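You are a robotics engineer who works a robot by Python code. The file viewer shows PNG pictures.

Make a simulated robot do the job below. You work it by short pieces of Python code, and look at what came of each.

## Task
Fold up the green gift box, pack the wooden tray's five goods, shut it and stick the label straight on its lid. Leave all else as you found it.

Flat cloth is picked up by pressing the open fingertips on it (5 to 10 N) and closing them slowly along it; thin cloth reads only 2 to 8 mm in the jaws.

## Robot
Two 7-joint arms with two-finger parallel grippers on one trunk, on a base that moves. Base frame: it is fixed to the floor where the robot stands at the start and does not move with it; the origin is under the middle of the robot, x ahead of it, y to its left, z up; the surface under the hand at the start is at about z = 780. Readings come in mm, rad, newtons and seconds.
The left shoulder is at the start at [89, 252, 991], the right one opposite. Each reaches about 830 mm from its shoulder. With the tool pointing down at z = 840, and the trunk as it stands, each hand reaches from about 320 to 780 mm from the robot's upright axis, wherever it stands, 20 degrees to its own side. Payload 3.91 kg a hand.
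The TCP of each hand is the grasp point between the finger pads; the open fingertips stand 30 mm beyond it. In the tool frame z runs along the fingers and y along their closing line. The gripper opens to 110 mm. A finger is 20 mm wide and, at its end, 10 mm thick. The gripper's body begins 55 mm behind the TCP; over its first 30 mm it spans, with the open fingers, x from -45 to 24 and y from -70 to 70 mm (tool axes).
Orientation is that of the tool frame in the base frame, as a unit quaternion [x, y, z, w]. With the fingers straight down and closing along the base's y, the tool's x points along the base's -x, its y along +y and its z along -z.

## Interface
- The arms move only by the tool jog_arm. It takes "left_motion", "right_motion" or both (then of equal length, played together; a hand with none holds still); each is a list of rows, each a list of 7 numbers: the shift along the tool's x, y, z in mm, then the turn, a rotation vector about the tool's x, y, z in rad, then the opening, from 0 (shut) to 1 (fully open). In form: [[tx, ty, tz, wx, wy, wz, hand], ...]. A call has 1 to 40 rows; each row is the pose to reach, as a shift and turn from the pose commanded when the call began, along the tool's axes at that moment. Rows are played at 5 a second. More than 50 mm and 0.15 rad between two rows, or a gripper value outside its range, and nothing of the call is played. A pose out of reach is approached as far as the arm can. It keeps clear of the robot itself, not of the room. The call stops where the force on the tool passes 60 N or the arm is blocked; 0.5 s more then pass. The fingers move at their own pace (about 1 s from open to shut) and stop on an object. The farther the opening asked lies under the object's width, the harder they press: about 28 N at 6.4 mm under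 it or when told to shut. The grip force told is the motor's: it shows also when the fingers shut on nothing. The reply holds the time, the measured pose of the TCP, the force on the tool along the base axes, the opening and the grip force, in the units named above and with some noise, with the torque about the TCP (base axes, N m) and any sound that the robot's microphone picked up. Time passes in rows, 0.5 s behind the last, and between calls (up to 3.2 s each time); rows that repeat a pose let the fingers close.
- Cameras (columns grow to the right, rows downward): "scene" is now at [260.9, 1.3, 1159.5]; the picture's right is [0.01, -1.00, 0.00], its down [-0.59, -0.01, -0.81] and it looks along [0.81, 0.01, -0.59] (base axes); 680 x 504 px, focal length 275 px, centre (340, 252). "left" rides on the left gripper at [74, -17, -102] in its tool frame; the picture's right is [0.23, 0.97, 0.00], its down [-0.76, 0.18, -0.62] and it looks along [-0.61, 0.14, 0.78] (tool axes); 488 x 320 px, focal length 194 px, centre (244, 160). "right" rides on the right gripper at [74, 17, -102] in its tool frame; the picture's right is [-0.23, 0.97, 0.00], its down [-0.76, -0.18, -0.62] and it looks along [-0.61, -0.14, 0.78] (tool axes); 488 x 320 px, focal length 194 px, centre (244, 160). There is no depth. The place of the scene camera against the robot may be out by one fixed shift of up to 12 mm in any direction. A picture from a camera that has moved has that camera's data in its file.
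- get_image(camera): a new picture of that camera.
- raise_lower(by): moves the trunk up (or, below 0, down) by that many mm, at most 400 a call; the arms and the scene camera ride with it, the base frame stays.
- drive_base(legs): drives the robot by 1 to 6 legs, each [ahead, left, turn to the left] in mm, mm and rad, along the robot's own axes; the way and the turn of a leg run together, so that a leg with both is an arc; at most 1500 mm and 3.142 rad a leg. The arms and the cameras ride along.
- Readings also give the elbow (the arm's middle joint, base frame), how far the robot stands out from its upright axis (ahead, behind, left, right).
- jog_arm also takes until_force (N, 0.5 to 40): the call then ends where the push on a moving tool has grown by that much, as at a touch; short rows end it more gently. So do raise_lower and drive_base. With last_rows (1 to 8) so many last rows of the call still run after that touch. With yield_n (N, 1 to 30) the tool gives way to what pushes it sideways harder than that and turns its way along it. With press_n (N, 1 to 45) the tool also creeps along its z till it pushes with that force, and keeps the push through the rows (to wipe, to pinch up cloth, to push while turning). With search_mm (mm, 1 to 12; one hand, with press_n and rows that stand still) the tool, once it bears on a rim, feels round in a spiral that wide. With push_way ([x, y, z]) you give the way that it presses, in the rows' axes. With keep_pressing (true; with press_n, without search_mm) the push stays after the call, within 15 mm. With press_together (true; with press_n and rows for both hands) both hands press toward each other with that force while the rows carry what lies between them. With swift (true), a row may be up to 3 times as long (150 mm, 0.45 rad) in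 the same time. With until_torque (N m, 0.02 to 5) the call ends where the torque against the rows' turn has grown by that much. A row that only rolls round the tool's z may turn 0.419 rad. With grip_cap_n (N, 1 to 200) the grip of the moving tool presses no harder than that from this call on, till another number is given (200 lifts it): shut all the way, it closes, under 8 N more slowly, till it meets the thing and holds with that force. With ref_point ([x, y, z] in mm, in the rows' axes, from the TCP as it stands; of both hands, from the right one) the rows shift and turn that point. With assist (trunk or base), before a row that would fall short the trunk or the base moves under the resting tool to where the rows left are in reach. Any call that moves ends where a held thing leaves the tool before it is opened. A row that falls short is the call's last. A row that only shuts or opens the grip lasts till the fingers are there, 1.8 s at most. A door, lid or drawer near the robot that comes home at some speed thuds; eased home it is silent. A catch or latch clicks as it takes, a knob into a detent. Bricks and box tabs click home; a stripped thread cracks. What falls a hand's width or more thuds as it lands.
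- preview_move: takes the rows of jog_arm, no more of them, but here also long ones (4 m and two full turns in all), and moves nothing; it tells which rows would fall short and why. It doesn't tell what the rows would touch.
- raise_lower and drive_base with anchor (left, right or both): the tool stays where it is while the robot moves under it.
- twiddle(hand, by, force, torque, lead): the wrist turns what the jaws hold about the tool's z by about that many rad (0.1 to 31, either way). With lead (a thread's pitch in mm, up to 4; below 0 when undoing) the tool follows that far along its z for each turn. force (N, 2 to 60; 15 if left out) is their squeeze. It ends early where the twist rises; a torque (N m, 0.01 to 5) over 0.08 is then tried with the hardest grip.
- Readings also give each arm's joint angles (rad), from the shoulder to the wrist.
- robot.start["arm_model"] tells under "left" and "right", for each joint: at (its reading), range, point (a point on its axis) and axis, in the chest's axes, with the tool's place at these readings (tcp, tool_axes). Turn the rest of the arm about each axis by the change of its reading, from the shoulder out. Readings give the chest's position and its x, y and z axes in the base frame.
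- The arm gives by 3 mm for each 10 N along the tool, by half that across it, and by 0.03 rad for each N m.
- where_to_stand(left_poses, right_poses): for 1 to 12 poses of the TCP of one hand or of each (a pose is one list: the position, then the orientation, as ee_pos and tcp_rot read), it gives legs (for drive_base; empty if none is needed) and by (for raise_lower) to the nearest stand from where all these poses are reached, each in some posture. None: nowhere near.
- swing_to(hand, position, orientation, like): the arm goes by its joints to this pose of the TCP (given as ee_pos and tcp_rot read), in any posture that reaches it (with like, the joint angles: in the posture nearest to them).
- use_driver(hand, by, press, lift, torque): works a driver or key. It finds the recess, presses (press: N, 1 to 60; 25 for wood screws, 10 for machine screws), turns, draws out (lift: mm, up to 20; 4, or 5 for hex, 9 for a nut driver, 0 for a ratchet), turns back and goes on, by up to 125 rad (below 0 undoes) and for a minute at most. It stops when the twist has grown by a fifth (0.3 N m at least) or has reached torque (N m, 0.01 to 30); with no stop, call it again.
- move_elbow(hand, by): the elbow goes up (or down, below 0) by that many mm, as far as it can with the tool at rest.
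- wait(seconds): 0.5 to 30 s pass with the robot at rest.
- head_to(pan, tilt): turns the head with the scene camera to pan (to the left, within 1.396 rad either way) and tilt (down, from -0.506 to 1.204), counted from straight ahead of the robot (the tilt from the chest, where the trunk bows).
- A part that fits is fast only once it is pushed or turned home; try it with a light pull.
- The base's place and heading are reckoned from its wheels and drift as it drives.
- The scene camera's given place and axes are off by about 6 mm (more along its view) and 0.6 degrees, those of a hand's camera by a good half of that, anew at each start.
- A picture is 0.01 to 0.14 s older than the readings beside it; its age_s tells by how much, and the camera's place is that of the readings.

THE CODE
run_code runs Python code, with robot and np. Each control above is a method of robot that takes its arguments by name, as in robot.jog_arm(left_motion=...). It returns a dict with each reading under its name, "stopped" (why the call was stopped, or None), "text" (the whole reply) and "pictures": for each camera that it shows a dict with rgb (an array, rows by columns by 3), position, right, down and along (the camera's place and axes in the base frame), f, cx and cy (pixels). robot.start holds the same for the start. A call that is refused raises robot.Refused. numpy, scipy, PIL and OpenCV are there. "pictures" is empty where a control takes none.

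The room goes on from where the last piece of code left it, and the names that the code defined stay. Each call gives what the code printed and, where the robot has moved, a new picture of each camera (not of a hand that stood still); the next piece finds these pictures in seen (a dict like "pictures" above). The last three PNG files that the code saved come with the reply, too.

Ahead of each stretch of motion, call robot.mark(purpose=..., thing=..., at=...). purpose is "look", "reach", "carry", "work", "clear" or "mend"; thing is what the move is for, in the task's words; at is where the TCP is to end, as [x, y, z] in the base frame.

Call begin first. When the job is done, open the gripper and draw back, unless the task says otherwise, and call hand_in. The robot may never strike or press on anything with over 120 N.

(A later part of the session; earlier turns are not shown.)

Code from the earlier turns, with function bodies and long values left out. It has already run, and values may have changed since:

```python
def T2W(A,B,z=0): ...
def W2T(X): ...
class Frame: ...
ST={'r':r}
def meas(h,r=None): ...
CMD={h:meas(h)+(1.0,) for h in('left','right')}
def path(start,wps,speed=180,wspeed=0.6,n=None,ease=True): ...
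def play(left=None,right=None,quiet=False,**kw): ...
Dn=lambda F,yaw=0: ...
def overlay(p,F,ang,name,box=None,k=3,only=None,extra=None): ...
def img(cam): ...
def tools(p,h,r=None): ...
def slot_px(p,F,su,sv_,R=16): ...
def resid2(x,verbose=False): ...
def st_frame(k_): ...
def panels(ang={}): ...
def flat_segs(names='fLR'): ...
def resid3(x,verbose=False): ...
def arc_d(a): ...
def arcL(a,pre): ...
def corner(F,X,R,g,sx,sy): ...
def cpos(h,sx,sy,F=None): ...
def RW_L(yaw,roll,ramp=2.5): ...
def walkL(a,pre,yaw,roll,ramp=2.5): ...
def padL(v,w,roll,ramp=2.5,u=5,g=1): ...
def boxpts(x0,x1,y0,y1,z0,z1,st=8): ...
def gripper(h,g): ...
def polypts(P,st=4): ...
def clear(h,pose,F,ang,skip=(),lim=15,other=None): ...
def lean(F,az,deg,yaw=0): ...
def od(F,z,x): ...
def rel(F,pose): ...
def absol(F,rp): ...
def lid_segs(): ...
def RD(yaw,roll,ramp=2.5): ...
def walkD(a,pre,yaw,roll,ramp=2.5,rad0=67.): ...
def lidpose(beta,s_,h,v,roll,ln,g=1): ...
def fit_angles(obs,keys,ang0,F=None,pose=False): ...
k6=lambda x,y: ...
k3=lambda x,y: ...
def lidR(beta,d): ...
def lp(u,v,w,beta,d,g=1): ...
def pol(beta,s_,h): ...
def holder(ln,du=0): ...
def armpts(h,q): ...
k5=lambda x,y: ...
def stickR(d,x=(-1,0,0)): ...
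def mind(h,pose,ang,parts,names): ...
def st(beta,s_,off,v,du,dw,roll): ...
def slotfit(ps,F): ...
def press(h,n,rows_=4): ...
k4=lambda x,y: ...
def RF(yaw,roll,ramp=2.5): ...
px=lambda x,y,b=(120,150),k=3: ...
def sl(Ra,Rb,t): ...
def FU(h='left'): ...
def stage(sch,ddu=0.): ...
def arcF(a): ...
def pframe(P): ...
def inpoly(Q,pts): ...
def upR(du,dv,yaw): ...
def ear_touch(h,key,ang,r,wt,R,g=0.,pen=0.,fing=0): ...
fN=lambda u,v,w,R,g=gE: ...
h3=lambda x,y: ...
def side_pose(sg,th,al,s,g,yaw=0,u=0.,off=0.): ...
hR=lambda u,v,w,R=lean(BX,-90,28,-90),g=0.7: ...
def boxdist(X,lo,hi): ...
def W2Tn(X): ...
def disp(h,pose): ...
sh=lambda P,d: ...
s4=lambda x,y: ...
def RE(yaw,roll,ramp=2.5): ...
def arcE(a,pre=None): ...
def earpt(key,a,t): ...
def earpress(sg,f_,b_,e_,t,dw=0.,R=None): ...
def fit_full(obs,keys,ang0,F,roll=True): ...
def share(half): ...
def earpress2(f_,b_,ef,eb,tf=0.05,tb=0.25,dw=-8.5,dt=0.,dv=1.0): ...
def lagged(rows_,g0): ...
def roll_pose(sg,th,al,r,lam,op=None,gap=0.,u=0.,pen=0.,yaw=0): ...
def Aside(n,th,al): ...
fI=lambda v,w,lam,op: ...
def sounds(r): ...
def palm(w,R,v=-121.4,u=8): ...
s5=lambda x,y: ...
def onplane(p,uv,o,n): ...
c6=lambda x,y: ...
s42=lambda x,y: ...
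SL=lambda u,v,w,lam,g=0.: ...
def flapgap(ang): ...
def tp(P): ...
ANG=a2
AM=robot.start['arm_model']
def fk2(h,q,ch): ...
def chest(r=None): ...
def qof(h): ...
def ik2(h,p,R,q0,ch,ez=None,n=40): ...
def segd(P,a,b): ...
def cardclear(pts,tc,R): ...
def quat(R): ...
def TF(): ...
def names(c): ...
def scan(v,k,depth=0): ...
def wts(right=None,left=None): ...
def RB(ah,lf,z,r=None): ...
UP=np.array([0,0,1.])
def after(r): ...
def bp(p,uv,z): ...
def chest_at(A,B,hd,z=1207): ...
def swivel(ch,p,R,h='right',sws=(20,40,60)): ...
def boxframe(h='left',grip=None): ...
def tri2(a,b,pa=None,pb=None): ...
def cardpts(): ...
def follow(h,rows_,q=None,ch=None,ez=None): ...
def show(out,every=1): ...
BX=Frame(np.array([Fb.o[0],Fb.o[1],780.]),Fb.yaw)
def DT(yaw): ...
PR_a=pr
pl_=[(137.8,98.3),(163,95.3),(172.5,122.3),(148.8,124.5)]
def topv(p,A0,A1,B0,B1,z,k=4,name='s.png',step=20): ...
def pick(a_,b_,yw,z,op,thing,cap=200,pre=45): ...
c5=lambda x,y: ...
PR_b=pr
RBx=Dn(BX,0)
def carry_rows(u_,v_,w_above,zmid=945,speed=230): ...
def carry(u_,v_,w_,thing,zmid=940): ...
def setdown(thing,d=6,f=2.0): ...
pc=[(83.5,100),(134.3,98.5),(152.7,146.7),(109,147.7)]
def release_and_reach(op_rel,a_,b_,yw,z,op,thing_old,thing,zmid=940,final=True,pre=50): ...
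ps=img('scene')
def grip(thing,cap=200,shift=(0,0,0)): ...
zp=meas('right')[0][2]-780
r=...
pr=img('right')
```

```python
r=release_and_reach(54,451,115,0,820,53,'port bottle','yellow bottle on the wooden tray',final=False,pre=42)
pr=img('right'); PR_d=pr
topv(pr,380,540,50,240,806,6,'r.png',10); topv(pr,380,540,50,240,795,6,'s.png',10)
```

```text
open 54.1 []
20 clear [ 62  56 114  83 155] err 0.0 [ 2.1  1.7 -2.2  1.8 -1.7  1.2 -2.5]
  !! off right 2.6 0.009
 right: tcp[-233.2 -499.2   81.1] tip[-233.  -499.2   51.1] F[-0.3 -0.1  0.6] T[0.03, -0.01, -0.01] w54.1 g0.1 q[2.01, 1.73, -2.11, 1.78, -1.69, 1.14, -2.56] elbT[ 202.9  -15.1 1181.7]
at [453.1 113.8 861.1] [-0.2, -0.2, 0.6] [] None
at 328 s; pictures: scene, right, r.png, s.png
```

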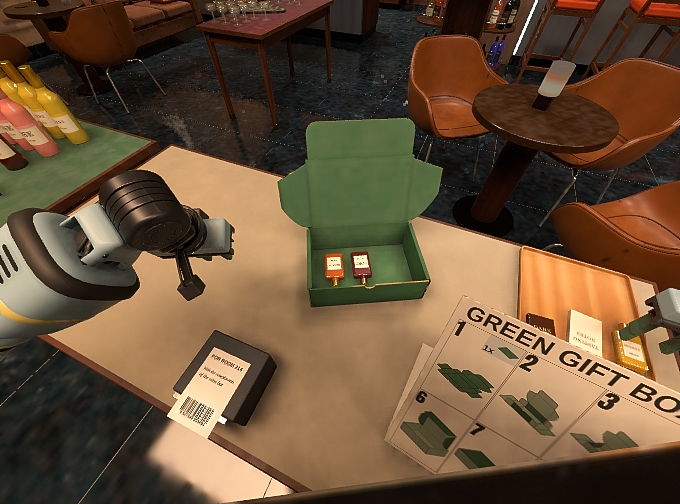

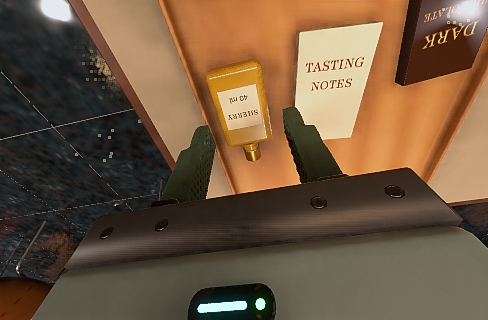

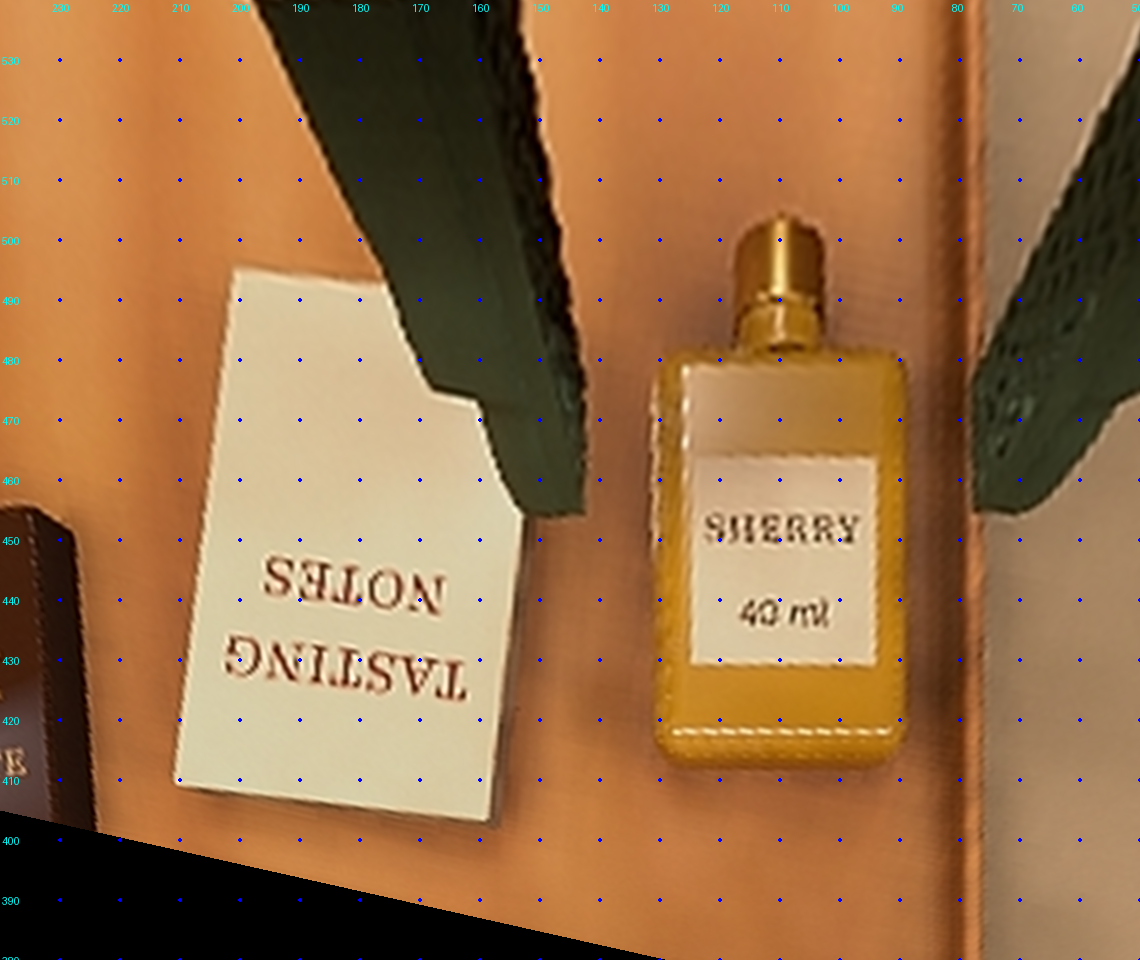

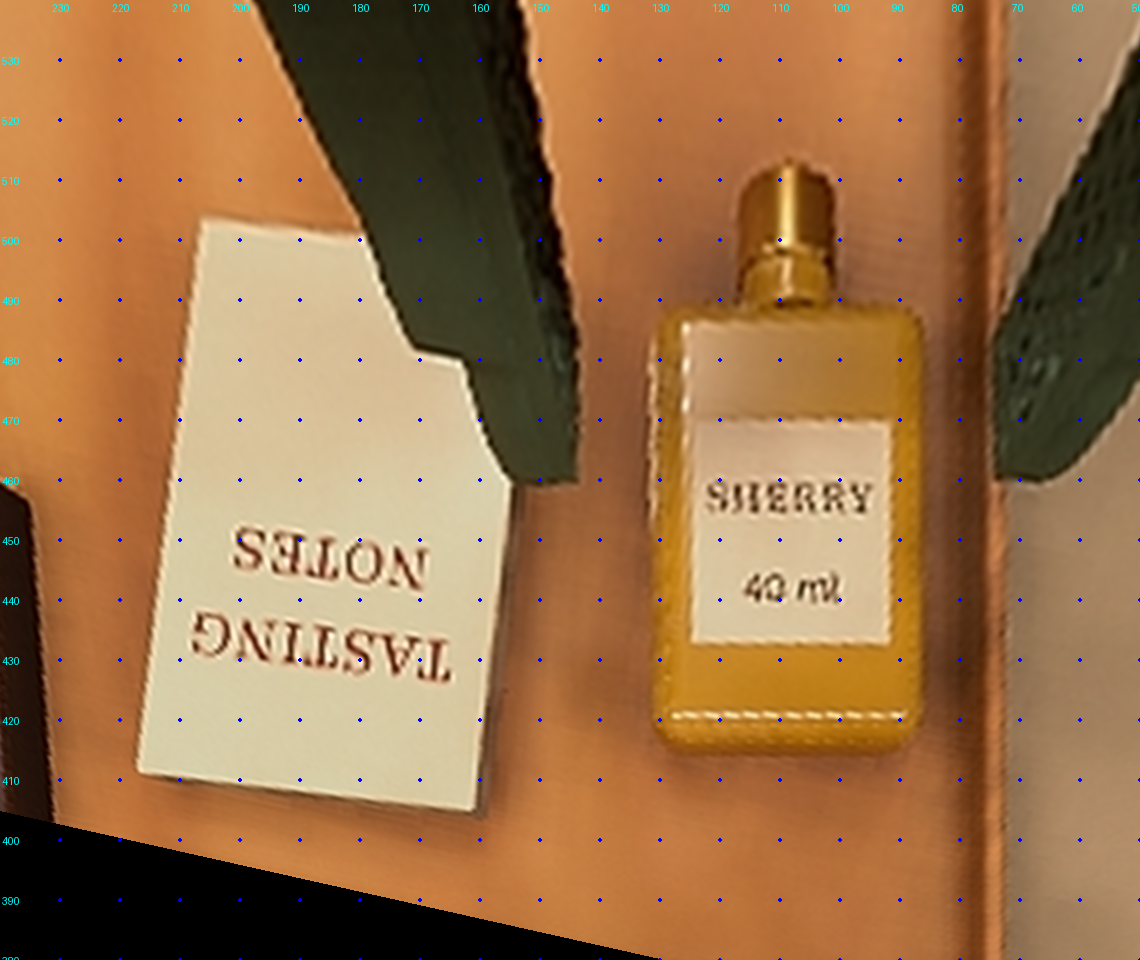

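```python
p_,R_,g_=CMD['right']; pm=meas('right')[0]; tgt=T2W(449,110,827); dlt=tgt-pm
rows_=[(p_+dlt*np.array([1,1,0.45]),R_,g_),(p_+dlt*np.array([1,1,0.8]),R_,g_),(p_+dlt,R_,g_)]
robot.mark(purpose='reach',thing='sherry bottle on the wooden tray',at=[float(x) for x in tgt])
r=play(right=rows_); print(np.round(W2T(meas('right')[0]),1),r['right_ft_force'])
pr=img('right')
```

```text
!! off right 3.4 0.004
 right: tcp[-241.7 -500.    48.1] tip[-241.6 -500.2   18.1] F[-0.1  0.3 -0.3] T[-0.0, 0.03, 0.02] w54.1 g0.1 q[1.95, 1.69, -2.17, 1.75, -1.69, 1.02, -2.54] elbT[ 212.5   -9.2 1182.3]
[446.  109.  828.1] [-0.2, 0.3, -0.3]
at 329 s; pictures: scene, right
```

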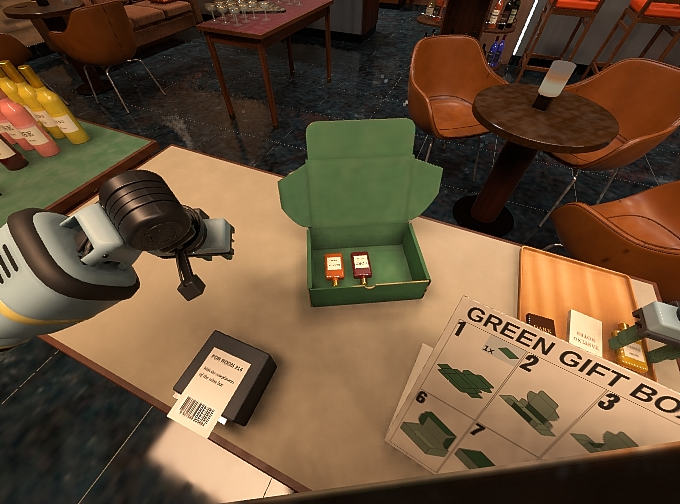

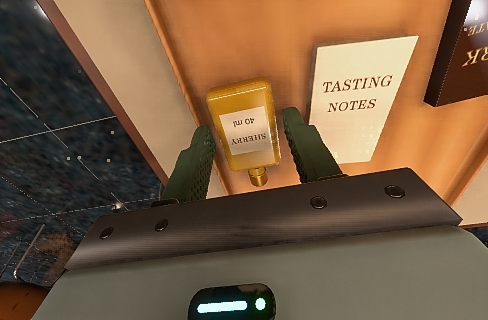

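```python
PR_e=pr
p_,R_,g_=CMD['right']
robot.mark(purpose='reach',thing='sherry bottle on the wooden tray',at=[float(x) for x in p_-UP*2.5])
r=play(right=[(p_-UP*2.5,R_,50/110)],quiet=True); print(r['right_ft_force'],np.round(W2T(meas('right')[0]),1))
r=grip('sherry bottle on the wooden tray')
zp=meas('right')[0][2]-780
assert 42<r['right_grip_width']<50
pr=img('right')
```

```text
[0.2, 0.9, 2.1] [446.4 108.8 826.4]
grip 45.2 28.4 [-0.1, -0.8, 2.9] [447.6 110.1 825.9]
at 331 s; pictures: scene, right
```

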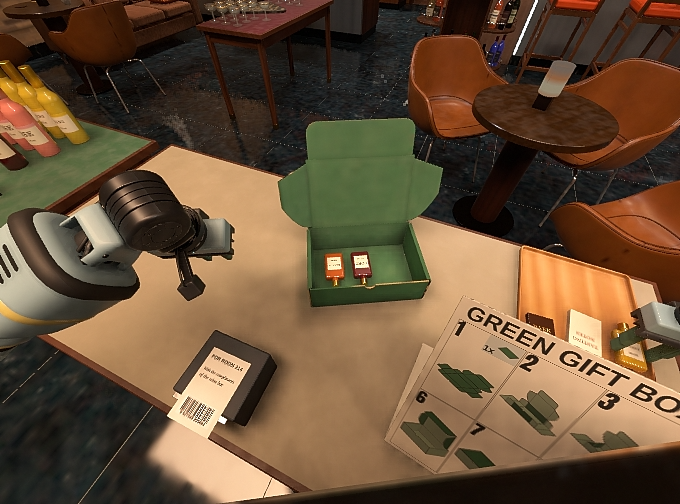

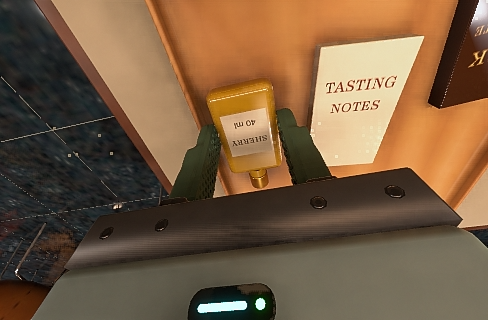

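```python
r=carry(3,-67,zp+2,'sherry bottle into the green gift box')
print(r['right_grip_width'])
if FU('right')[2]<1: r=setdown('sherry bottle into the green gift box',8)
pr=img('right'); overlay(pr,BX,ANG,'r.png',(0,0,488,320),3)
topv(PR_e,380,520,130,260,796,7,'s.png',10)
for a_,b_ in [((316.5,46.3),(299,32)),((419,35.5),(383.5,22)),((370.5,161),(351.5,137.5))]: print(tri2(a_,b_,PR_e,PR_d))
```

```text
23 clear [ 59  54 122  91 156] err 0.1
  !! off right 2.8 0.005
 right: tcp[  5.7 -66.2  47.9] tip[  5.7 -66.2  17.9] F[ 0.3  0.2 -0.6] T[-0.02, 0.02, 0.0] w45.2 g27.4 q[1.74, 0.44, -1.88, 1.32, -1.63, 1.16, -2.21] elbT[ 389.4  332.6 1140.8]
[ 0.3  0.2 -0.6] [] None
45.2
 right: tcp[  6.9 -68.   44.4] tip[  6.8 -68.   14.4] F[ 0.1 -0.3  0.2] T[-0.0, -0.04, 0.01] w45.2 g28.3 q[1.73, 0.44, -1.88, 1.31, -1.63, 1.16, -2.21] elbT[ 387.3  334.  1138. ]
  >> ["stopped in row 4 (right hand): the force on the tool changed by as much as was asked; the commanded pose now lies on the row's line, as far along as the tool got"]
[ 0.1 -0.3  0.2] stopped in row 4 (right hand): the force on the tool changed by as much as was asked; the commanded pose now lies on the row's line, as far along as the tool got
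([404, 161, 795], np.float64(0.6))
([410, 215, 800], np.float64(0.4))
([503, 207, 796], np.float64(0.7))
at 337 s; pictures: scene, right, r.png, s.png
```

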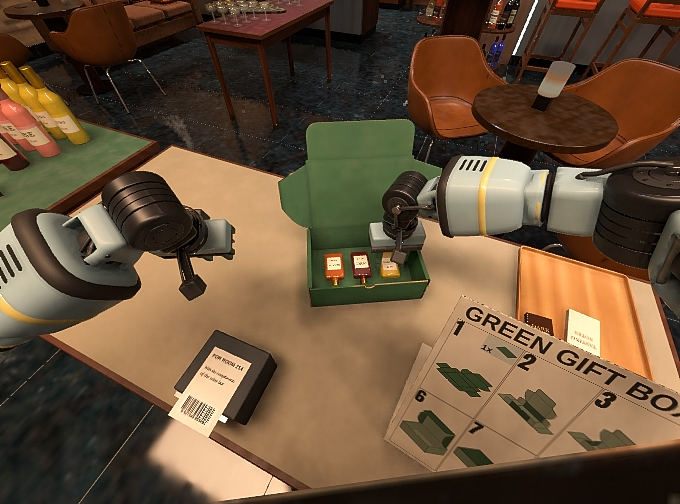

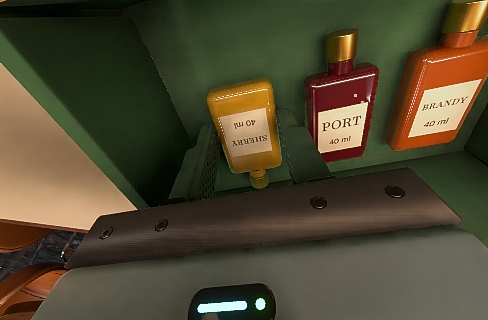

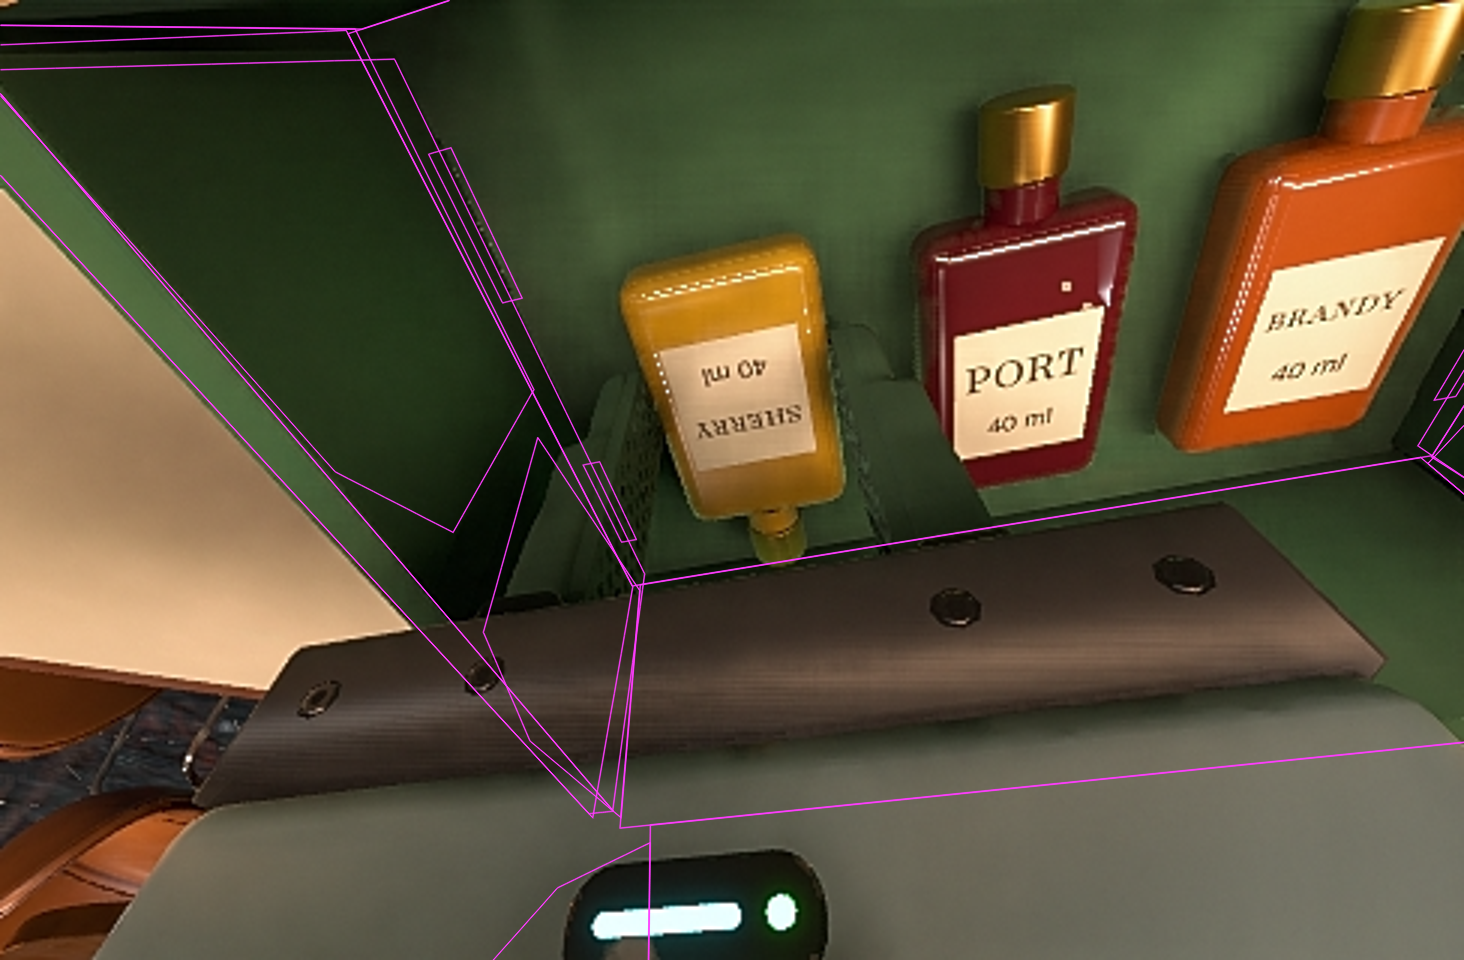

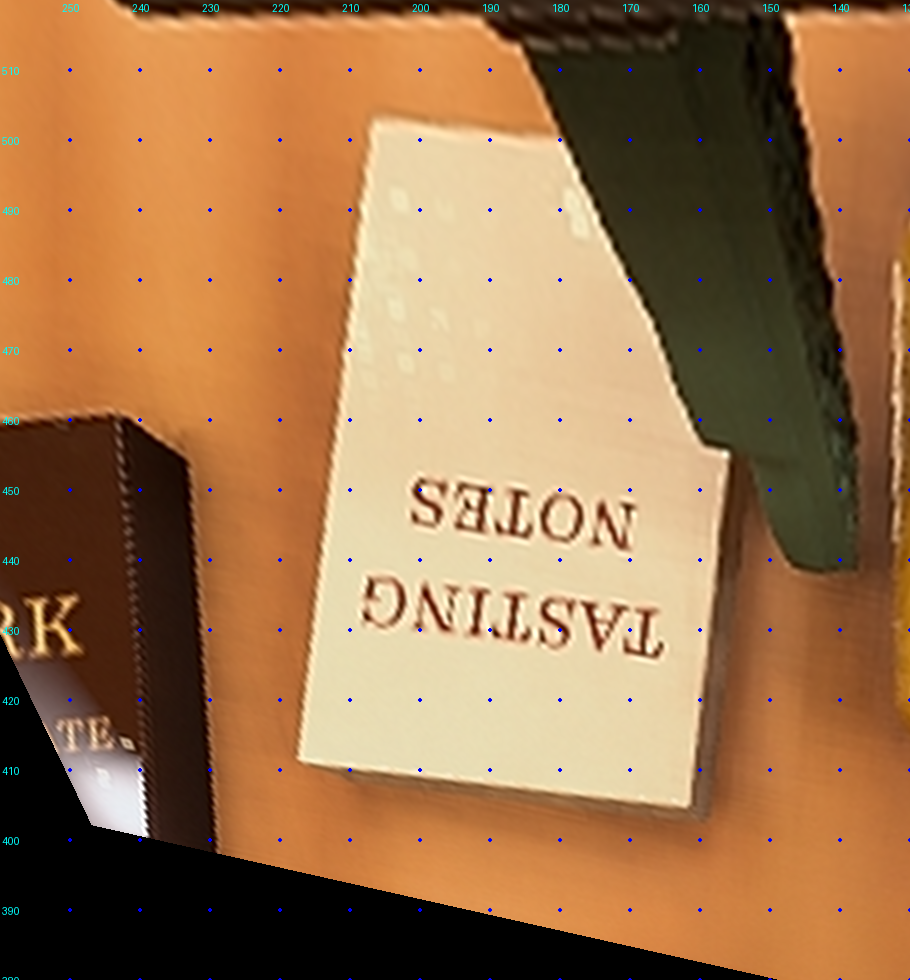

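```python
r=release_and_reach(54,454,184,-6.6,817,76,'sherry bottle','tasting notes on the wooden tray',final=False,pre=24,zmid=925)
pr=img('right'); PR_f=pr
topv(pr,350,530,130,330,796,6,'s.png',10)
```

```text
open 54.2 []
16 clear [ 62  68 124  94 163] err 0.0 [ 1.8  1.6 -2.   1.8 -1.7  1.1 -2.2]
  !! off right 2.7 0.003
 right: tcp[-198.8 -435.9   59.1] tip[-198.8 -436.    29.1] F[ 0.4 -0.2  0. ] T[-0.01, 0.0, 0.0] w76.1 g0.0 q[1.73, 1.55, -1.94, 1.83, -1.73, 1.05, -2.2] elbT[ 252.9   10.4 1184.2]
at [453.3 185.8 839.1] [0.5, -0.1, 0.0] [] None
at 341 s; pictures: scene, right, s.png
```

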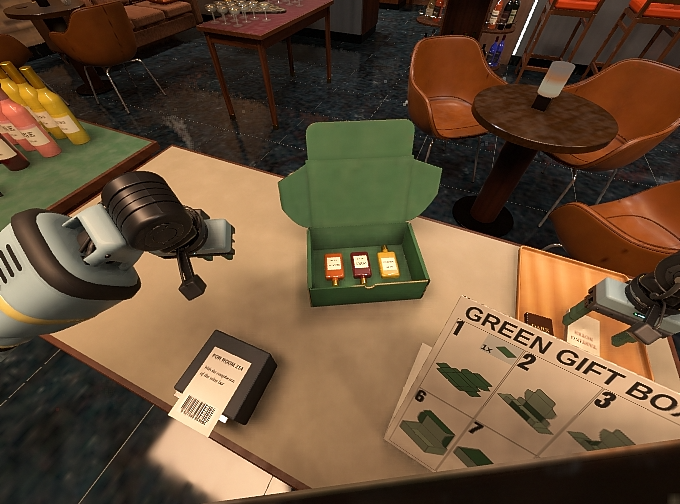

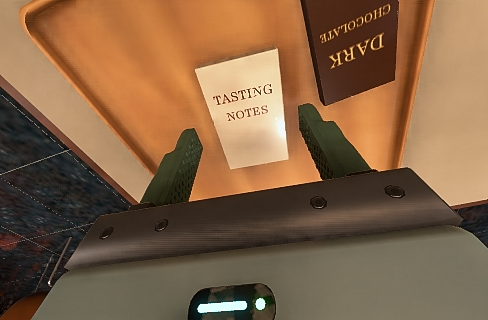

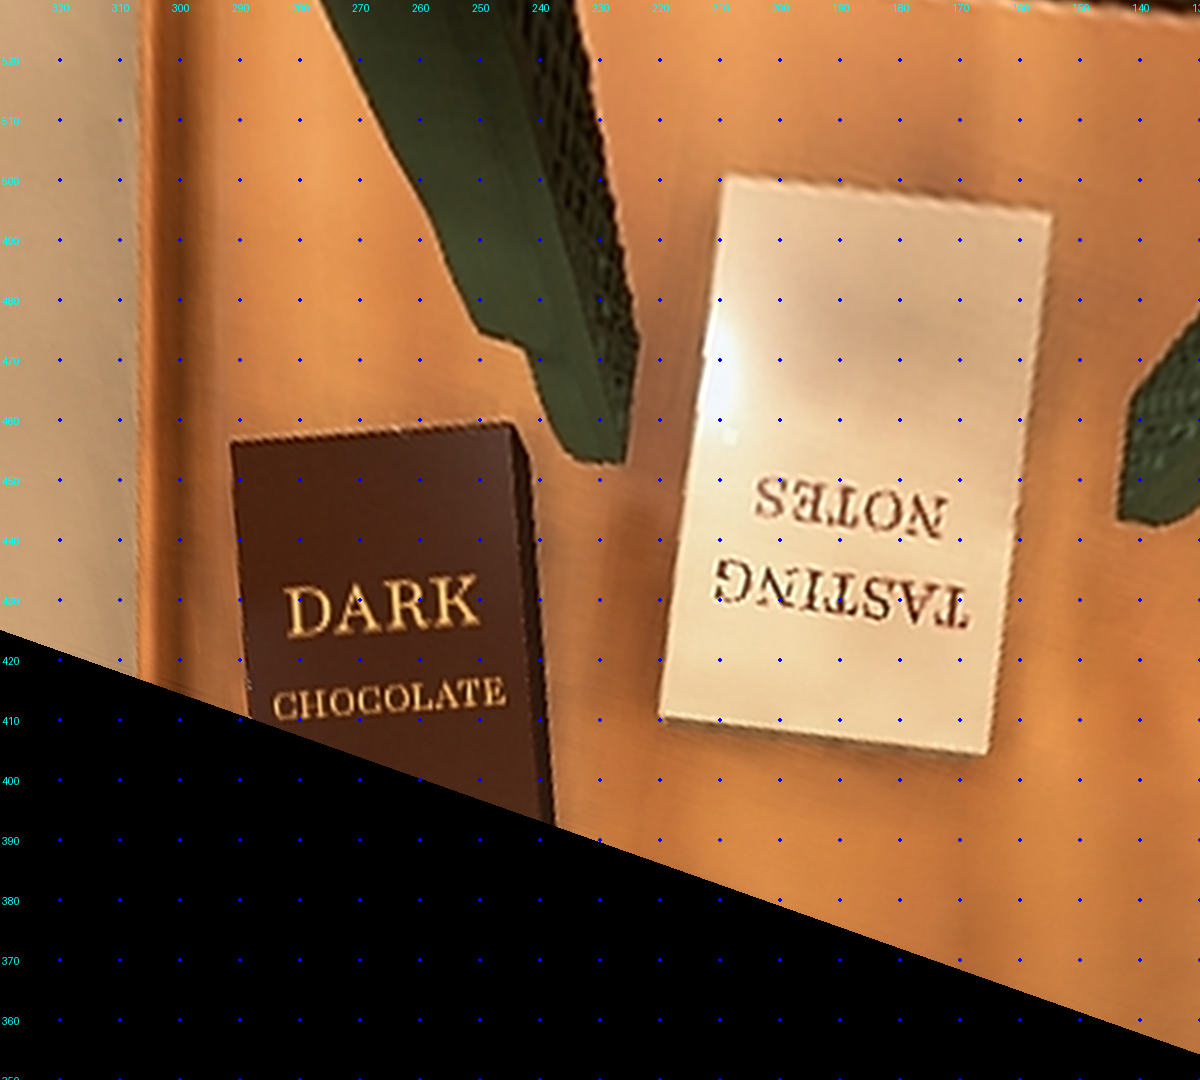

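```python
p_,R_,g_=CMD['right']; pm=meas('right')[0]; tgt=T2W(453,186.5,817); dlt=tgt-pm
robot.mark(purpose='reach',thing='tasting notes on the wooden tray',at=[float(x) for x in tgt])
r=play(right=[(p_+dlt*0.65,R_,72/110),(p_+dlt,R_,68/110)]); print(np.round(W2T(meas('right')[0]),1),r['right_ft_force'])
r=grip('tasting notes on the wooden tray',cap=12)
zp=meas('right')[0][2]-780
assert 50<r['right_grip_width']<62 and r['right_grasp_force']>8
r=carry(8,33,zp+25,'tasting notes into the green gift box',zmid=930)
print(r['right_grip_width'])
if FU('right')[2]<1: r=setdown('tasting notes into the green gift box',10)
pr=img('right')
```

```text
right: tcp[-199.2 -436.6   37.1] tip[-199.1 -436.7    7.1] F[-0.4 -0.5 -0.3] T[-0.03, -0.0, -0.01] w68.2 g0.1 q[1.69, 1.52, -1.96, 1.8, -1.74, 0.99, -2.19] elbT[ 262.9   17.5 1182.3]
[453.4 185.  817.1] [-0.2, -0.6, -0.3]
grip 57.2 10.9 [0.8, 0.0, 0.8] [453.4 185.  817.1]
23 clear [ 42  54 116  86 164] err 0.1
 right: tcp[ 7.  32.3 63.7] tip[ 6.9 32.5 33.7] F[-0.6  0.4 -0.5] T[0.0, 0.01, 0.0] w57.3 g10.2 q[1.74, 0.21, -1.85, 1.19, -1.61, 1.22, -2.12] elbT[ 368.3  410.  1139.9]
[-0.6  0.4 -0.5] [] None
57.3
  !! off right 4.0 0.004
 right: tcp[ 5.8 32.3 55.3] tip[ 5.7 32.4 25.3] F[-0.1  0.3 -1.3] T[0.0, 0.01, 0.0] w57.3 g10.2 q[1.73, 0.2, -1.85, 1.18, -1.61, 1.21, -2.12] elbT[ 369.6  408.1 1132.7]
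[-0.1  0.3 -1.3] None
at 349 s; pictures: scene, right
```

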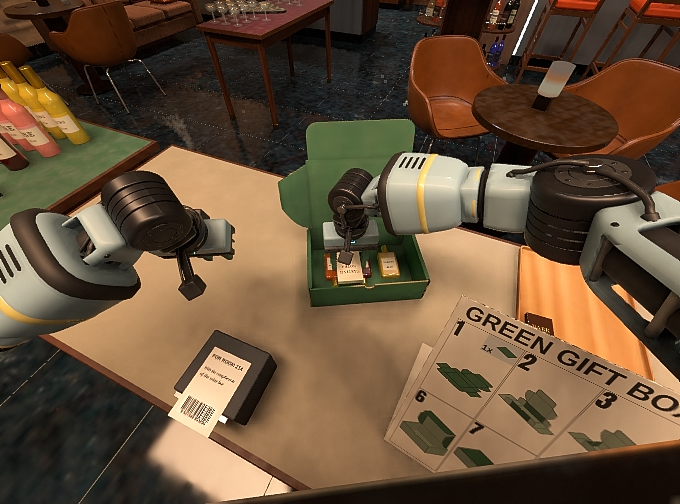

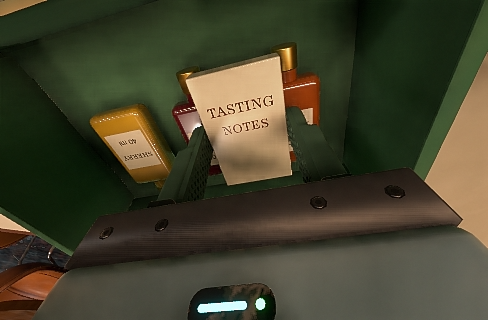

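```python
r=setdown('tasting notes into the green gift box',6)
pr=img('right')
```

```text
right: tcp[ 5.8 32.7 55.3] tip[ 5.8 32.8 25.3] F[-0.5  0.1  0.1] T[0.01, -0.03, 0.03] w57.3 g10.4 q[1.73, 0.2, -1.85, 1.18, -1.62, 1.21, -2.12] elbT[ 365.4  407.9 1136.2]
  >> ["stopped in row 2 (right hand): the force on the tool changed by as much as was asked; the commanded pose now lies on the row's line, as far along as the tool got"]
[-0.5  0.1  0.1] stopped in row 2 (right hand): the force on the tool changed by as much as was asked; the commanded pose now lies on the row's line, as far along as the tool got
at 350 s; pictures: scene
```

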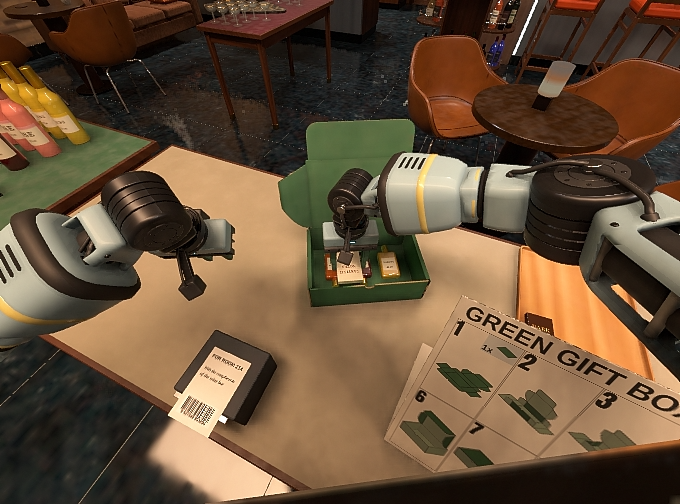

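```python
r=release_and_reach(66,412,264,3.9,817,55,'tasting notes','chocolate bar on the wooden tray',final=False,pre=22,zmid=925)
pr=img('right'); PR_g=pr
topv(pr,330,490,190,340,796,7,'s.png',10)
```

```text
open 66.6 []
16 clear [ 56  64  73  43 110] err 0.0 [ 1.8  1.4 -2.   2.  -1.9  1.1 -2. ]
  !! off right 3.4 0.005
 right: tcp[-195.  -348.8   59.4] tip[-195.  -348.6   29.4] F[ 0.3  0.1 -1.2] T[-0.03, -0.0, 0.02] w54.6 g0.0 q[1.77, 1.45, -1.97, 2.02, -1.85, 1.09, -2.06] elbT[ 280.4   29.3 1176.7]
at [415.4 264.3 839.4] [0.3, 0.2, -1.2] [] None
at 355 s; pictures: scene, right, s.png
```

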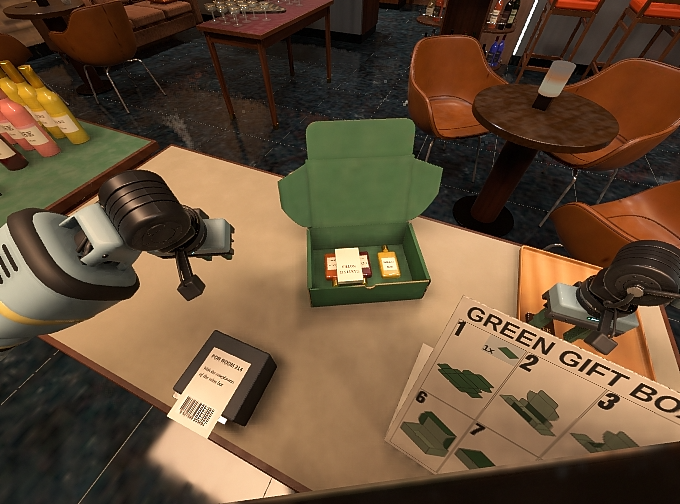

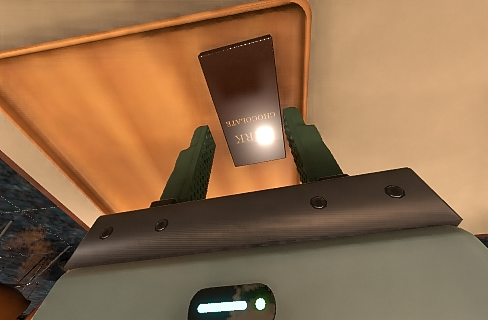

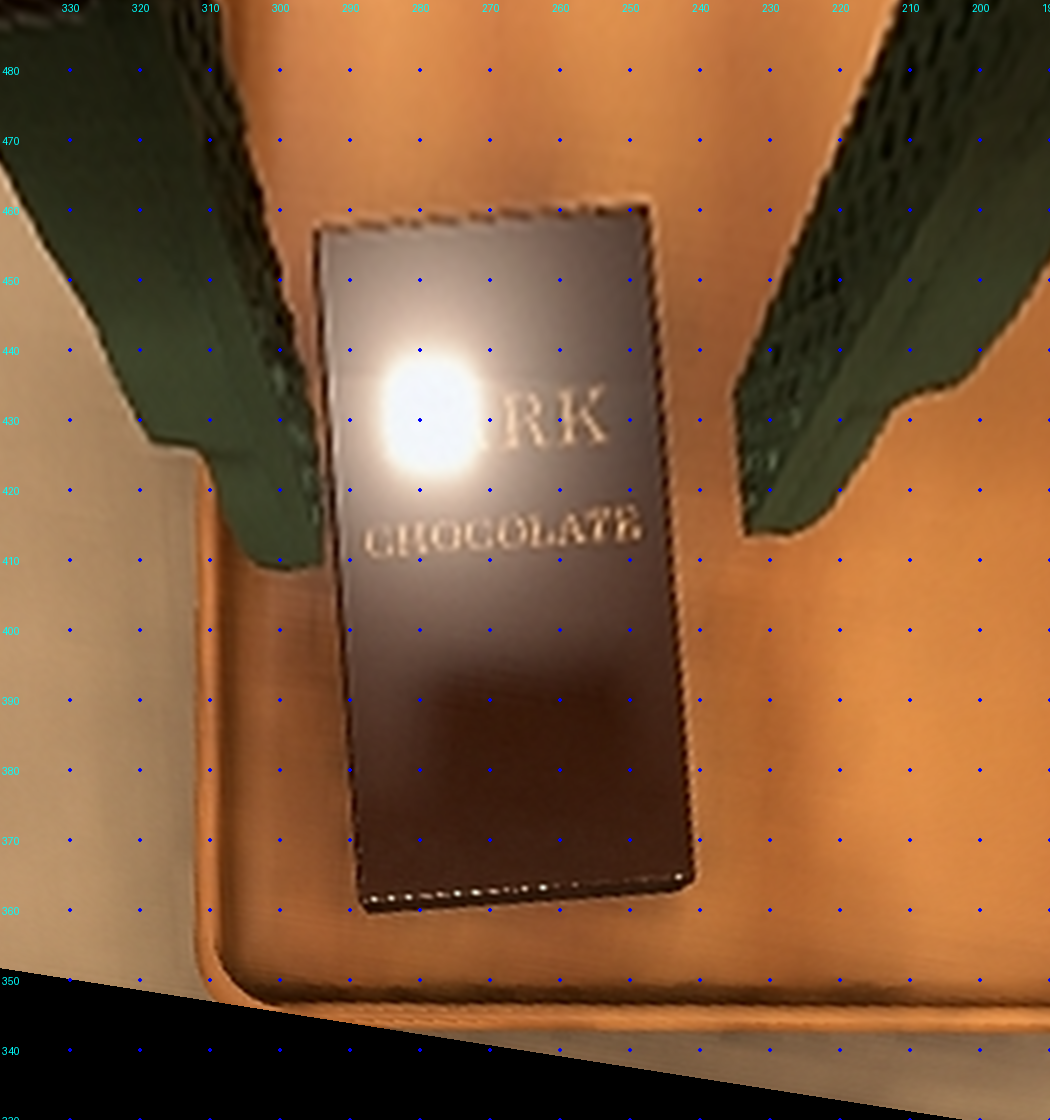

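```python
p_,R_,g_=CMD['right']; pm=meas('right')[0]; tgt=T2W(413,268,817.5); dlt=tgt-pm
robot.mark(purpose='reach',thing='chocolate bar on the wooden tray',at=[float(x) for x in tgt])
r=play(right=[(p_+dlt*np.array([1,1,0.3]),R_,g_),(p_+dlt*np.array([1,1,0.7]),R_,g_),(p_+dlt,R_,g_)]); print(np.round(W2T(meas('right')[0]),1),r['right_ft_force'])
assert abs(r['right_ft_force'][2])<2.5
r=grip('chocolate bar on the wooden tray',cap=12)
zp=meas('right')[0][2]-780
pr=img('right')
```

```text
right: tcp[-196.2 -344.    36.2] tip[-196.3 -343.9    6.2] F[-0.2 -0.3  0.4] T[-0.02, -0.03, 0.0] w54.6 g0.0 q[1.7, 1.4, -2.0, 1.98, -1.88, 1.02, -2.03] elbT[ 289.4   40.  1173.6]
[412.  268.  816.2] [-0.1, -0.3, 0.4]
grip 49.6 10.4 [-1.2, -0.5, 1.0] [412.4 267.7 816.6]
at 356 s; pictures: scene, right
```

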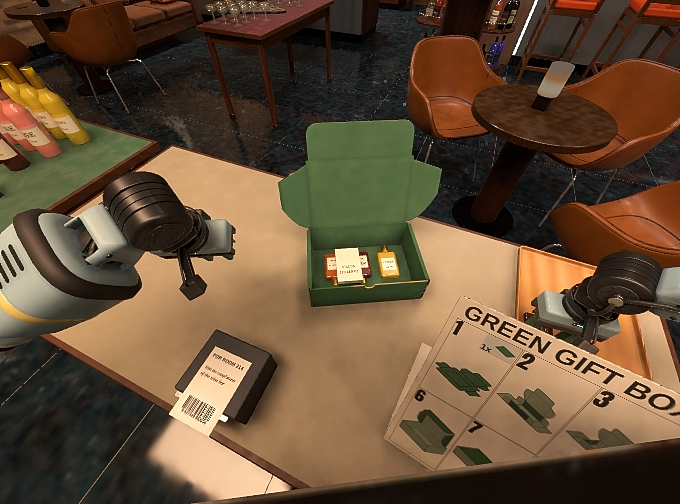

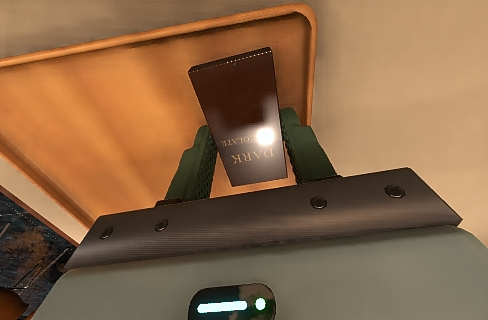

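```python
r=carry(7,-37.5,zp+21,'chocolate bar into the green gift box',zmid=925)
print(r['right_grip_width'])
if FU('right')[2]<1: r=setdown('chocolate bar into the green gift box',8)
pr=img('right')
```

```text
19 clear [ 52  65  74  44 111] err 0.1
  !! off right 3.8 0.004
 right: tcp[  4.1 -36.1  55.6] tip[  4.1 -36.2  25.6] F[ 0.5  0.3 -0.5] T[-0.0, 0.05, 0.02] w49.6 g10.6 q[1.74, 0.38, -1.85, 1.31, -1.64, 1.2, -2.16] elbT[ 385.7  353.7 1137.5]
[ 0.5  0.3 -0.5] [] None
49.6
 right: tcp[  3.2 -35.5  52.4] tip[  3.2 -35.6  22.4] F[-0.1 -0.1  1.1] T[0.0, 0.01, 0.0] w49.6 g10.7 q[1.73, 0.38, -1.85, 1.3, -1.65, 1.2, -2.16] elbT[ 385.7  353.5 1138.3]
  >> ["stopped in row 4 (right hand): the force on the tool changed by as much as was asked; the commanded pose now lies on the row's line, as far along as the tool got"]
[-0.1 -0.1  1.1] stopped in row 4 (right hand): the force on the tool changed by as much as was asked; the commanded pose now lies on the row's line, as far along as the tool got
at 362 s; pictures: scene, right
```

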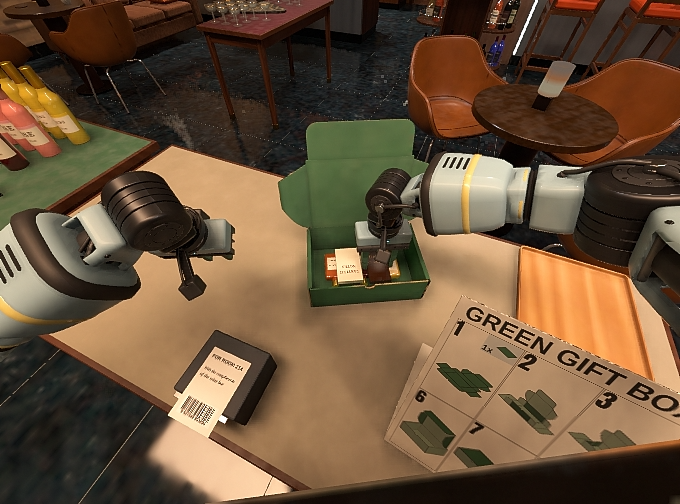

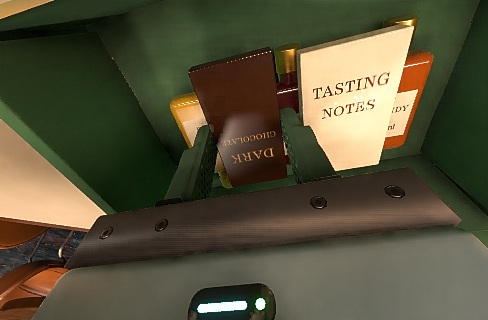

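```python
def lidax(th):
    t=np.radians(th); return np.array([-np.sin(t),0,np.cos(t)]),np.array([-np.cos(t),0,-np.sin(t)])   # s direction, inward normal (box axes)
def flap_pose(F,sg,th,de,g,H=(88,78),s=112,d=53,psi=28,flip=False,back=0.0,v0=113):
    es,en=lidax(th); ev=np.array([0,sg,0.]); dl=np.radians(de); ed=np.cos(dl)*ev+np.sin(dl)*en
    ps_=np.radians(psi); z=-(np.cos(ps_)*es+np.sin(ps_)*ed); x=np.cos(ps_)*ed-np.sin(ps_)*es
    if flip: x=-x
    R_=np.c_[x,np.cross(z,x),z]; tp_=np.array([H[0],sg*v0,H[1]])+s*es+d*ed-back*z
    return (F.p(*(tp_-30*z)),F.R@R_,g)
def sim(h,start,q,ch,segs,verbose=True):
    cur=start
    for nm,wps in segs:
        rows_=list(path(cur,wps,200,0.6)); o_=follow(h,rows_,q,ch); q=o_[-1][0]; cur=rows_[-1]
        rg=np.array(AM[h]['range']); mg=np.min([np.minimum(x[0]-rg[:,0],rg[:,1]-x[0]) for x in o_],0)
        pts=o_[-1][3]; loc=lambda X:np.round(SF.inv(X)).astype(int).tolist()
        if verbose: print(' ',nm,len(rows_),np.round(q,1).tolist(),'err',round(max(x[1] for x in o_)),round(max(x[2] for x in o_)),'tight',[i+1 for i in range(7) if mg[i]<0.08],'elb',loc(pts[3]),'wr',loc(pts[5]))
    return cur,q
x,y,hd=ST['r']['robot x, y, heading']; SF=Frame(np.array([x,y,0.]),hd); ch=chest()
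for ah in (470,):
    Fs=Frame(SF.p(ah,0,780),hd); Rd=Dn(Fs,0)
    for h,sg,d0,flips in (('right',-1,0,(False,True)),('left',1,32,(False,))):
        for flip in flips:
            print(h,ah,'flip',flip)
            segs=[('wall',[(BX.p(0,sg*121,130),RBx,0),(BX.p(0,sg*121,60),RBx,0)]),('set',[(Fs.p(0,sg*121,100),Rd,0),(Fs.p(0,sg*121,60),Rd,0)]),('out',[(Fs.p(0,sg*121,125),Rd,0)]),
                  ('pre',[flap_pose(Fs,sg,-16,d0,0,flip=flip,back=45)]),('pinch',[flap_pose(Fs,sg,-16,d0,0,flip=flip)]),
                  ('fold',[flap_pose(Fs,sg,-16+21*t,d0+(94-d0)*t,0,flip=flip) for t in np.linspace(0.2,1,5)]),('tilt',[flap_pose(Fs,sg,t,94,0,flip=flip) for t in (15,27,40,51)])]
            sim(h,CMD[h],qof(h),ch,segs)
```

```text
right 470 flip False
  wall 6 [1.8, 0.6, -1.9, 1.4, -1.6, 1.2, -2.3] err 0 0 tight [] elb [333, -411, 1149] wr [539, -215, 1030]
  set 5 [1.8, 0.5, -1.9, 1.7, -1.7, 1.2, -1.9] err 0 0 tight [] elb [348, -379, 1147] wr [470, -121, 1030]
  out 2 [1.9, 0.5, -1.8, 1.7, -1.7, 1.3, -1.9] err 0 0 tight [] elb [347, -390, 1182] wr [470, -121, 1095]
  pre 16 [1.6, 0.4, -0.9, 0.8, -1.6, 1.9, -3.0] err 1 70 tight [7] elb [355, -354, 1138] wr [653, -290, 1191]
  pinch 2 [1.6, 0.4, -0.9, 0.9, -1.6, 1.8, -3.0] err 1 68 tight [7] elb [348, -356, 1112] wr [642, -269, 1153]
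  fold 17 [1.7, 0.6, -1.5, 2.1, -2.4, 1.6, -1.6] err 0 61 tight [7] elb [331, -407, 1131] wr [376, -102, 1149]
  tilt 8 [1.9, -0.1, -2.5, 2.2, -2.8, 2.0, -0.3] err 37 8 tight [3, 5, 6] elb [375, -203, 1181] wr [218, -64, 955]
right 470 flip True
  wall 6 [1.8, 0.6, -1.9, 1.4, -1.6, 1.2, -2.3] err 0 0 tight [] elb [333, -411, 1149] wr [539, -215, 1030]
  set 5 [1.8, 0.5, -1.9, 1.7, -1.7, 1.2, -1.9] err 0 0 tight [] elb [348, -379, 1147] wr [470, -121, 1030]
  out 2 [1.9, 0.5, -1.8, 1.7, -1.7, 1.3, -1.9] err 0 0 tight [] elb [347, -390, 1182] wr [470, -121, 1095]
  pre 17 [1.9, 0.5, -1.6, 0.8, -1.0, 1.6, -1.1] err 0 0 tight [] elb [356, -371, 1202] wr [653, -290, 1191]
  pinch 2 [1.9, 0.5, -1.6, 0.9, -1.0, 1.5, -1.1] err 0 0 tight [] elb [354, -374, 1184] wr [642, -269, 1152]
  fold 17 [2.1, 0.5, -1.9, 2.1, -2.2, 1.3, 1.8] err 0 0 tight [] elb [343, -394, 1245] wr [376, -102, 1150]
  tilt 8 [1.9, -0.1, -2.5, 2.2, -2.8, 2.0, 2.9] err 37 8 tight [3, 5, 6] elb [375, -203, 1182] wr [218, -64, 955]
left 470 flip False
  wall 8 [1.3, 0.1, -1.1, 1.1, 0.8, -1.6, 0.9] err 0 0 tight [] elb [330, 250, 1026] wr [543, 27, 1030]
  set 5 [1.1, 0.4, -1.0, 1.7, 0.9, -1.8, 1.0] err 0 0 tight [] elb [283, 364, 994] wr [470, 121, 1030]
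  out 2 [1.2, 0.4, -1.0, 1.7, 1.0, -1.9, 1.0] err 0 0 tight [] elb [299, 365, 1014] wr [470, 121, 1095]
  pre 10 [1.5, 0.5, -0.8, 1.5, 1.4, -1.8, -0.2] err 0 0 tight [] elb [321, 409, 1092] wr [563, 263, 1216]
  pinch 2 [1.4, 0.5, -0.8, 1.5, 1.4, -1.7, -0.2] err 0 0 tight [] elb [317, 401, 1073] wr [563, 246, 1175]
  fold 11 [1.2, 0.4, -1.0, 2.1, 0.5, -1.9, 1.2] err 0 0 tight [] elb [299, 371, 1018] wr [376, 102, 1149]
  tilt 8 [0.9, 0.6, -1.6, 2.1, -0.8, -1.6, 1.6] err 0 0 tight [] elb [210, 409, 956] wr [222, 102, 929]
at 362 s; pictures: none, as the robot has not moved
```

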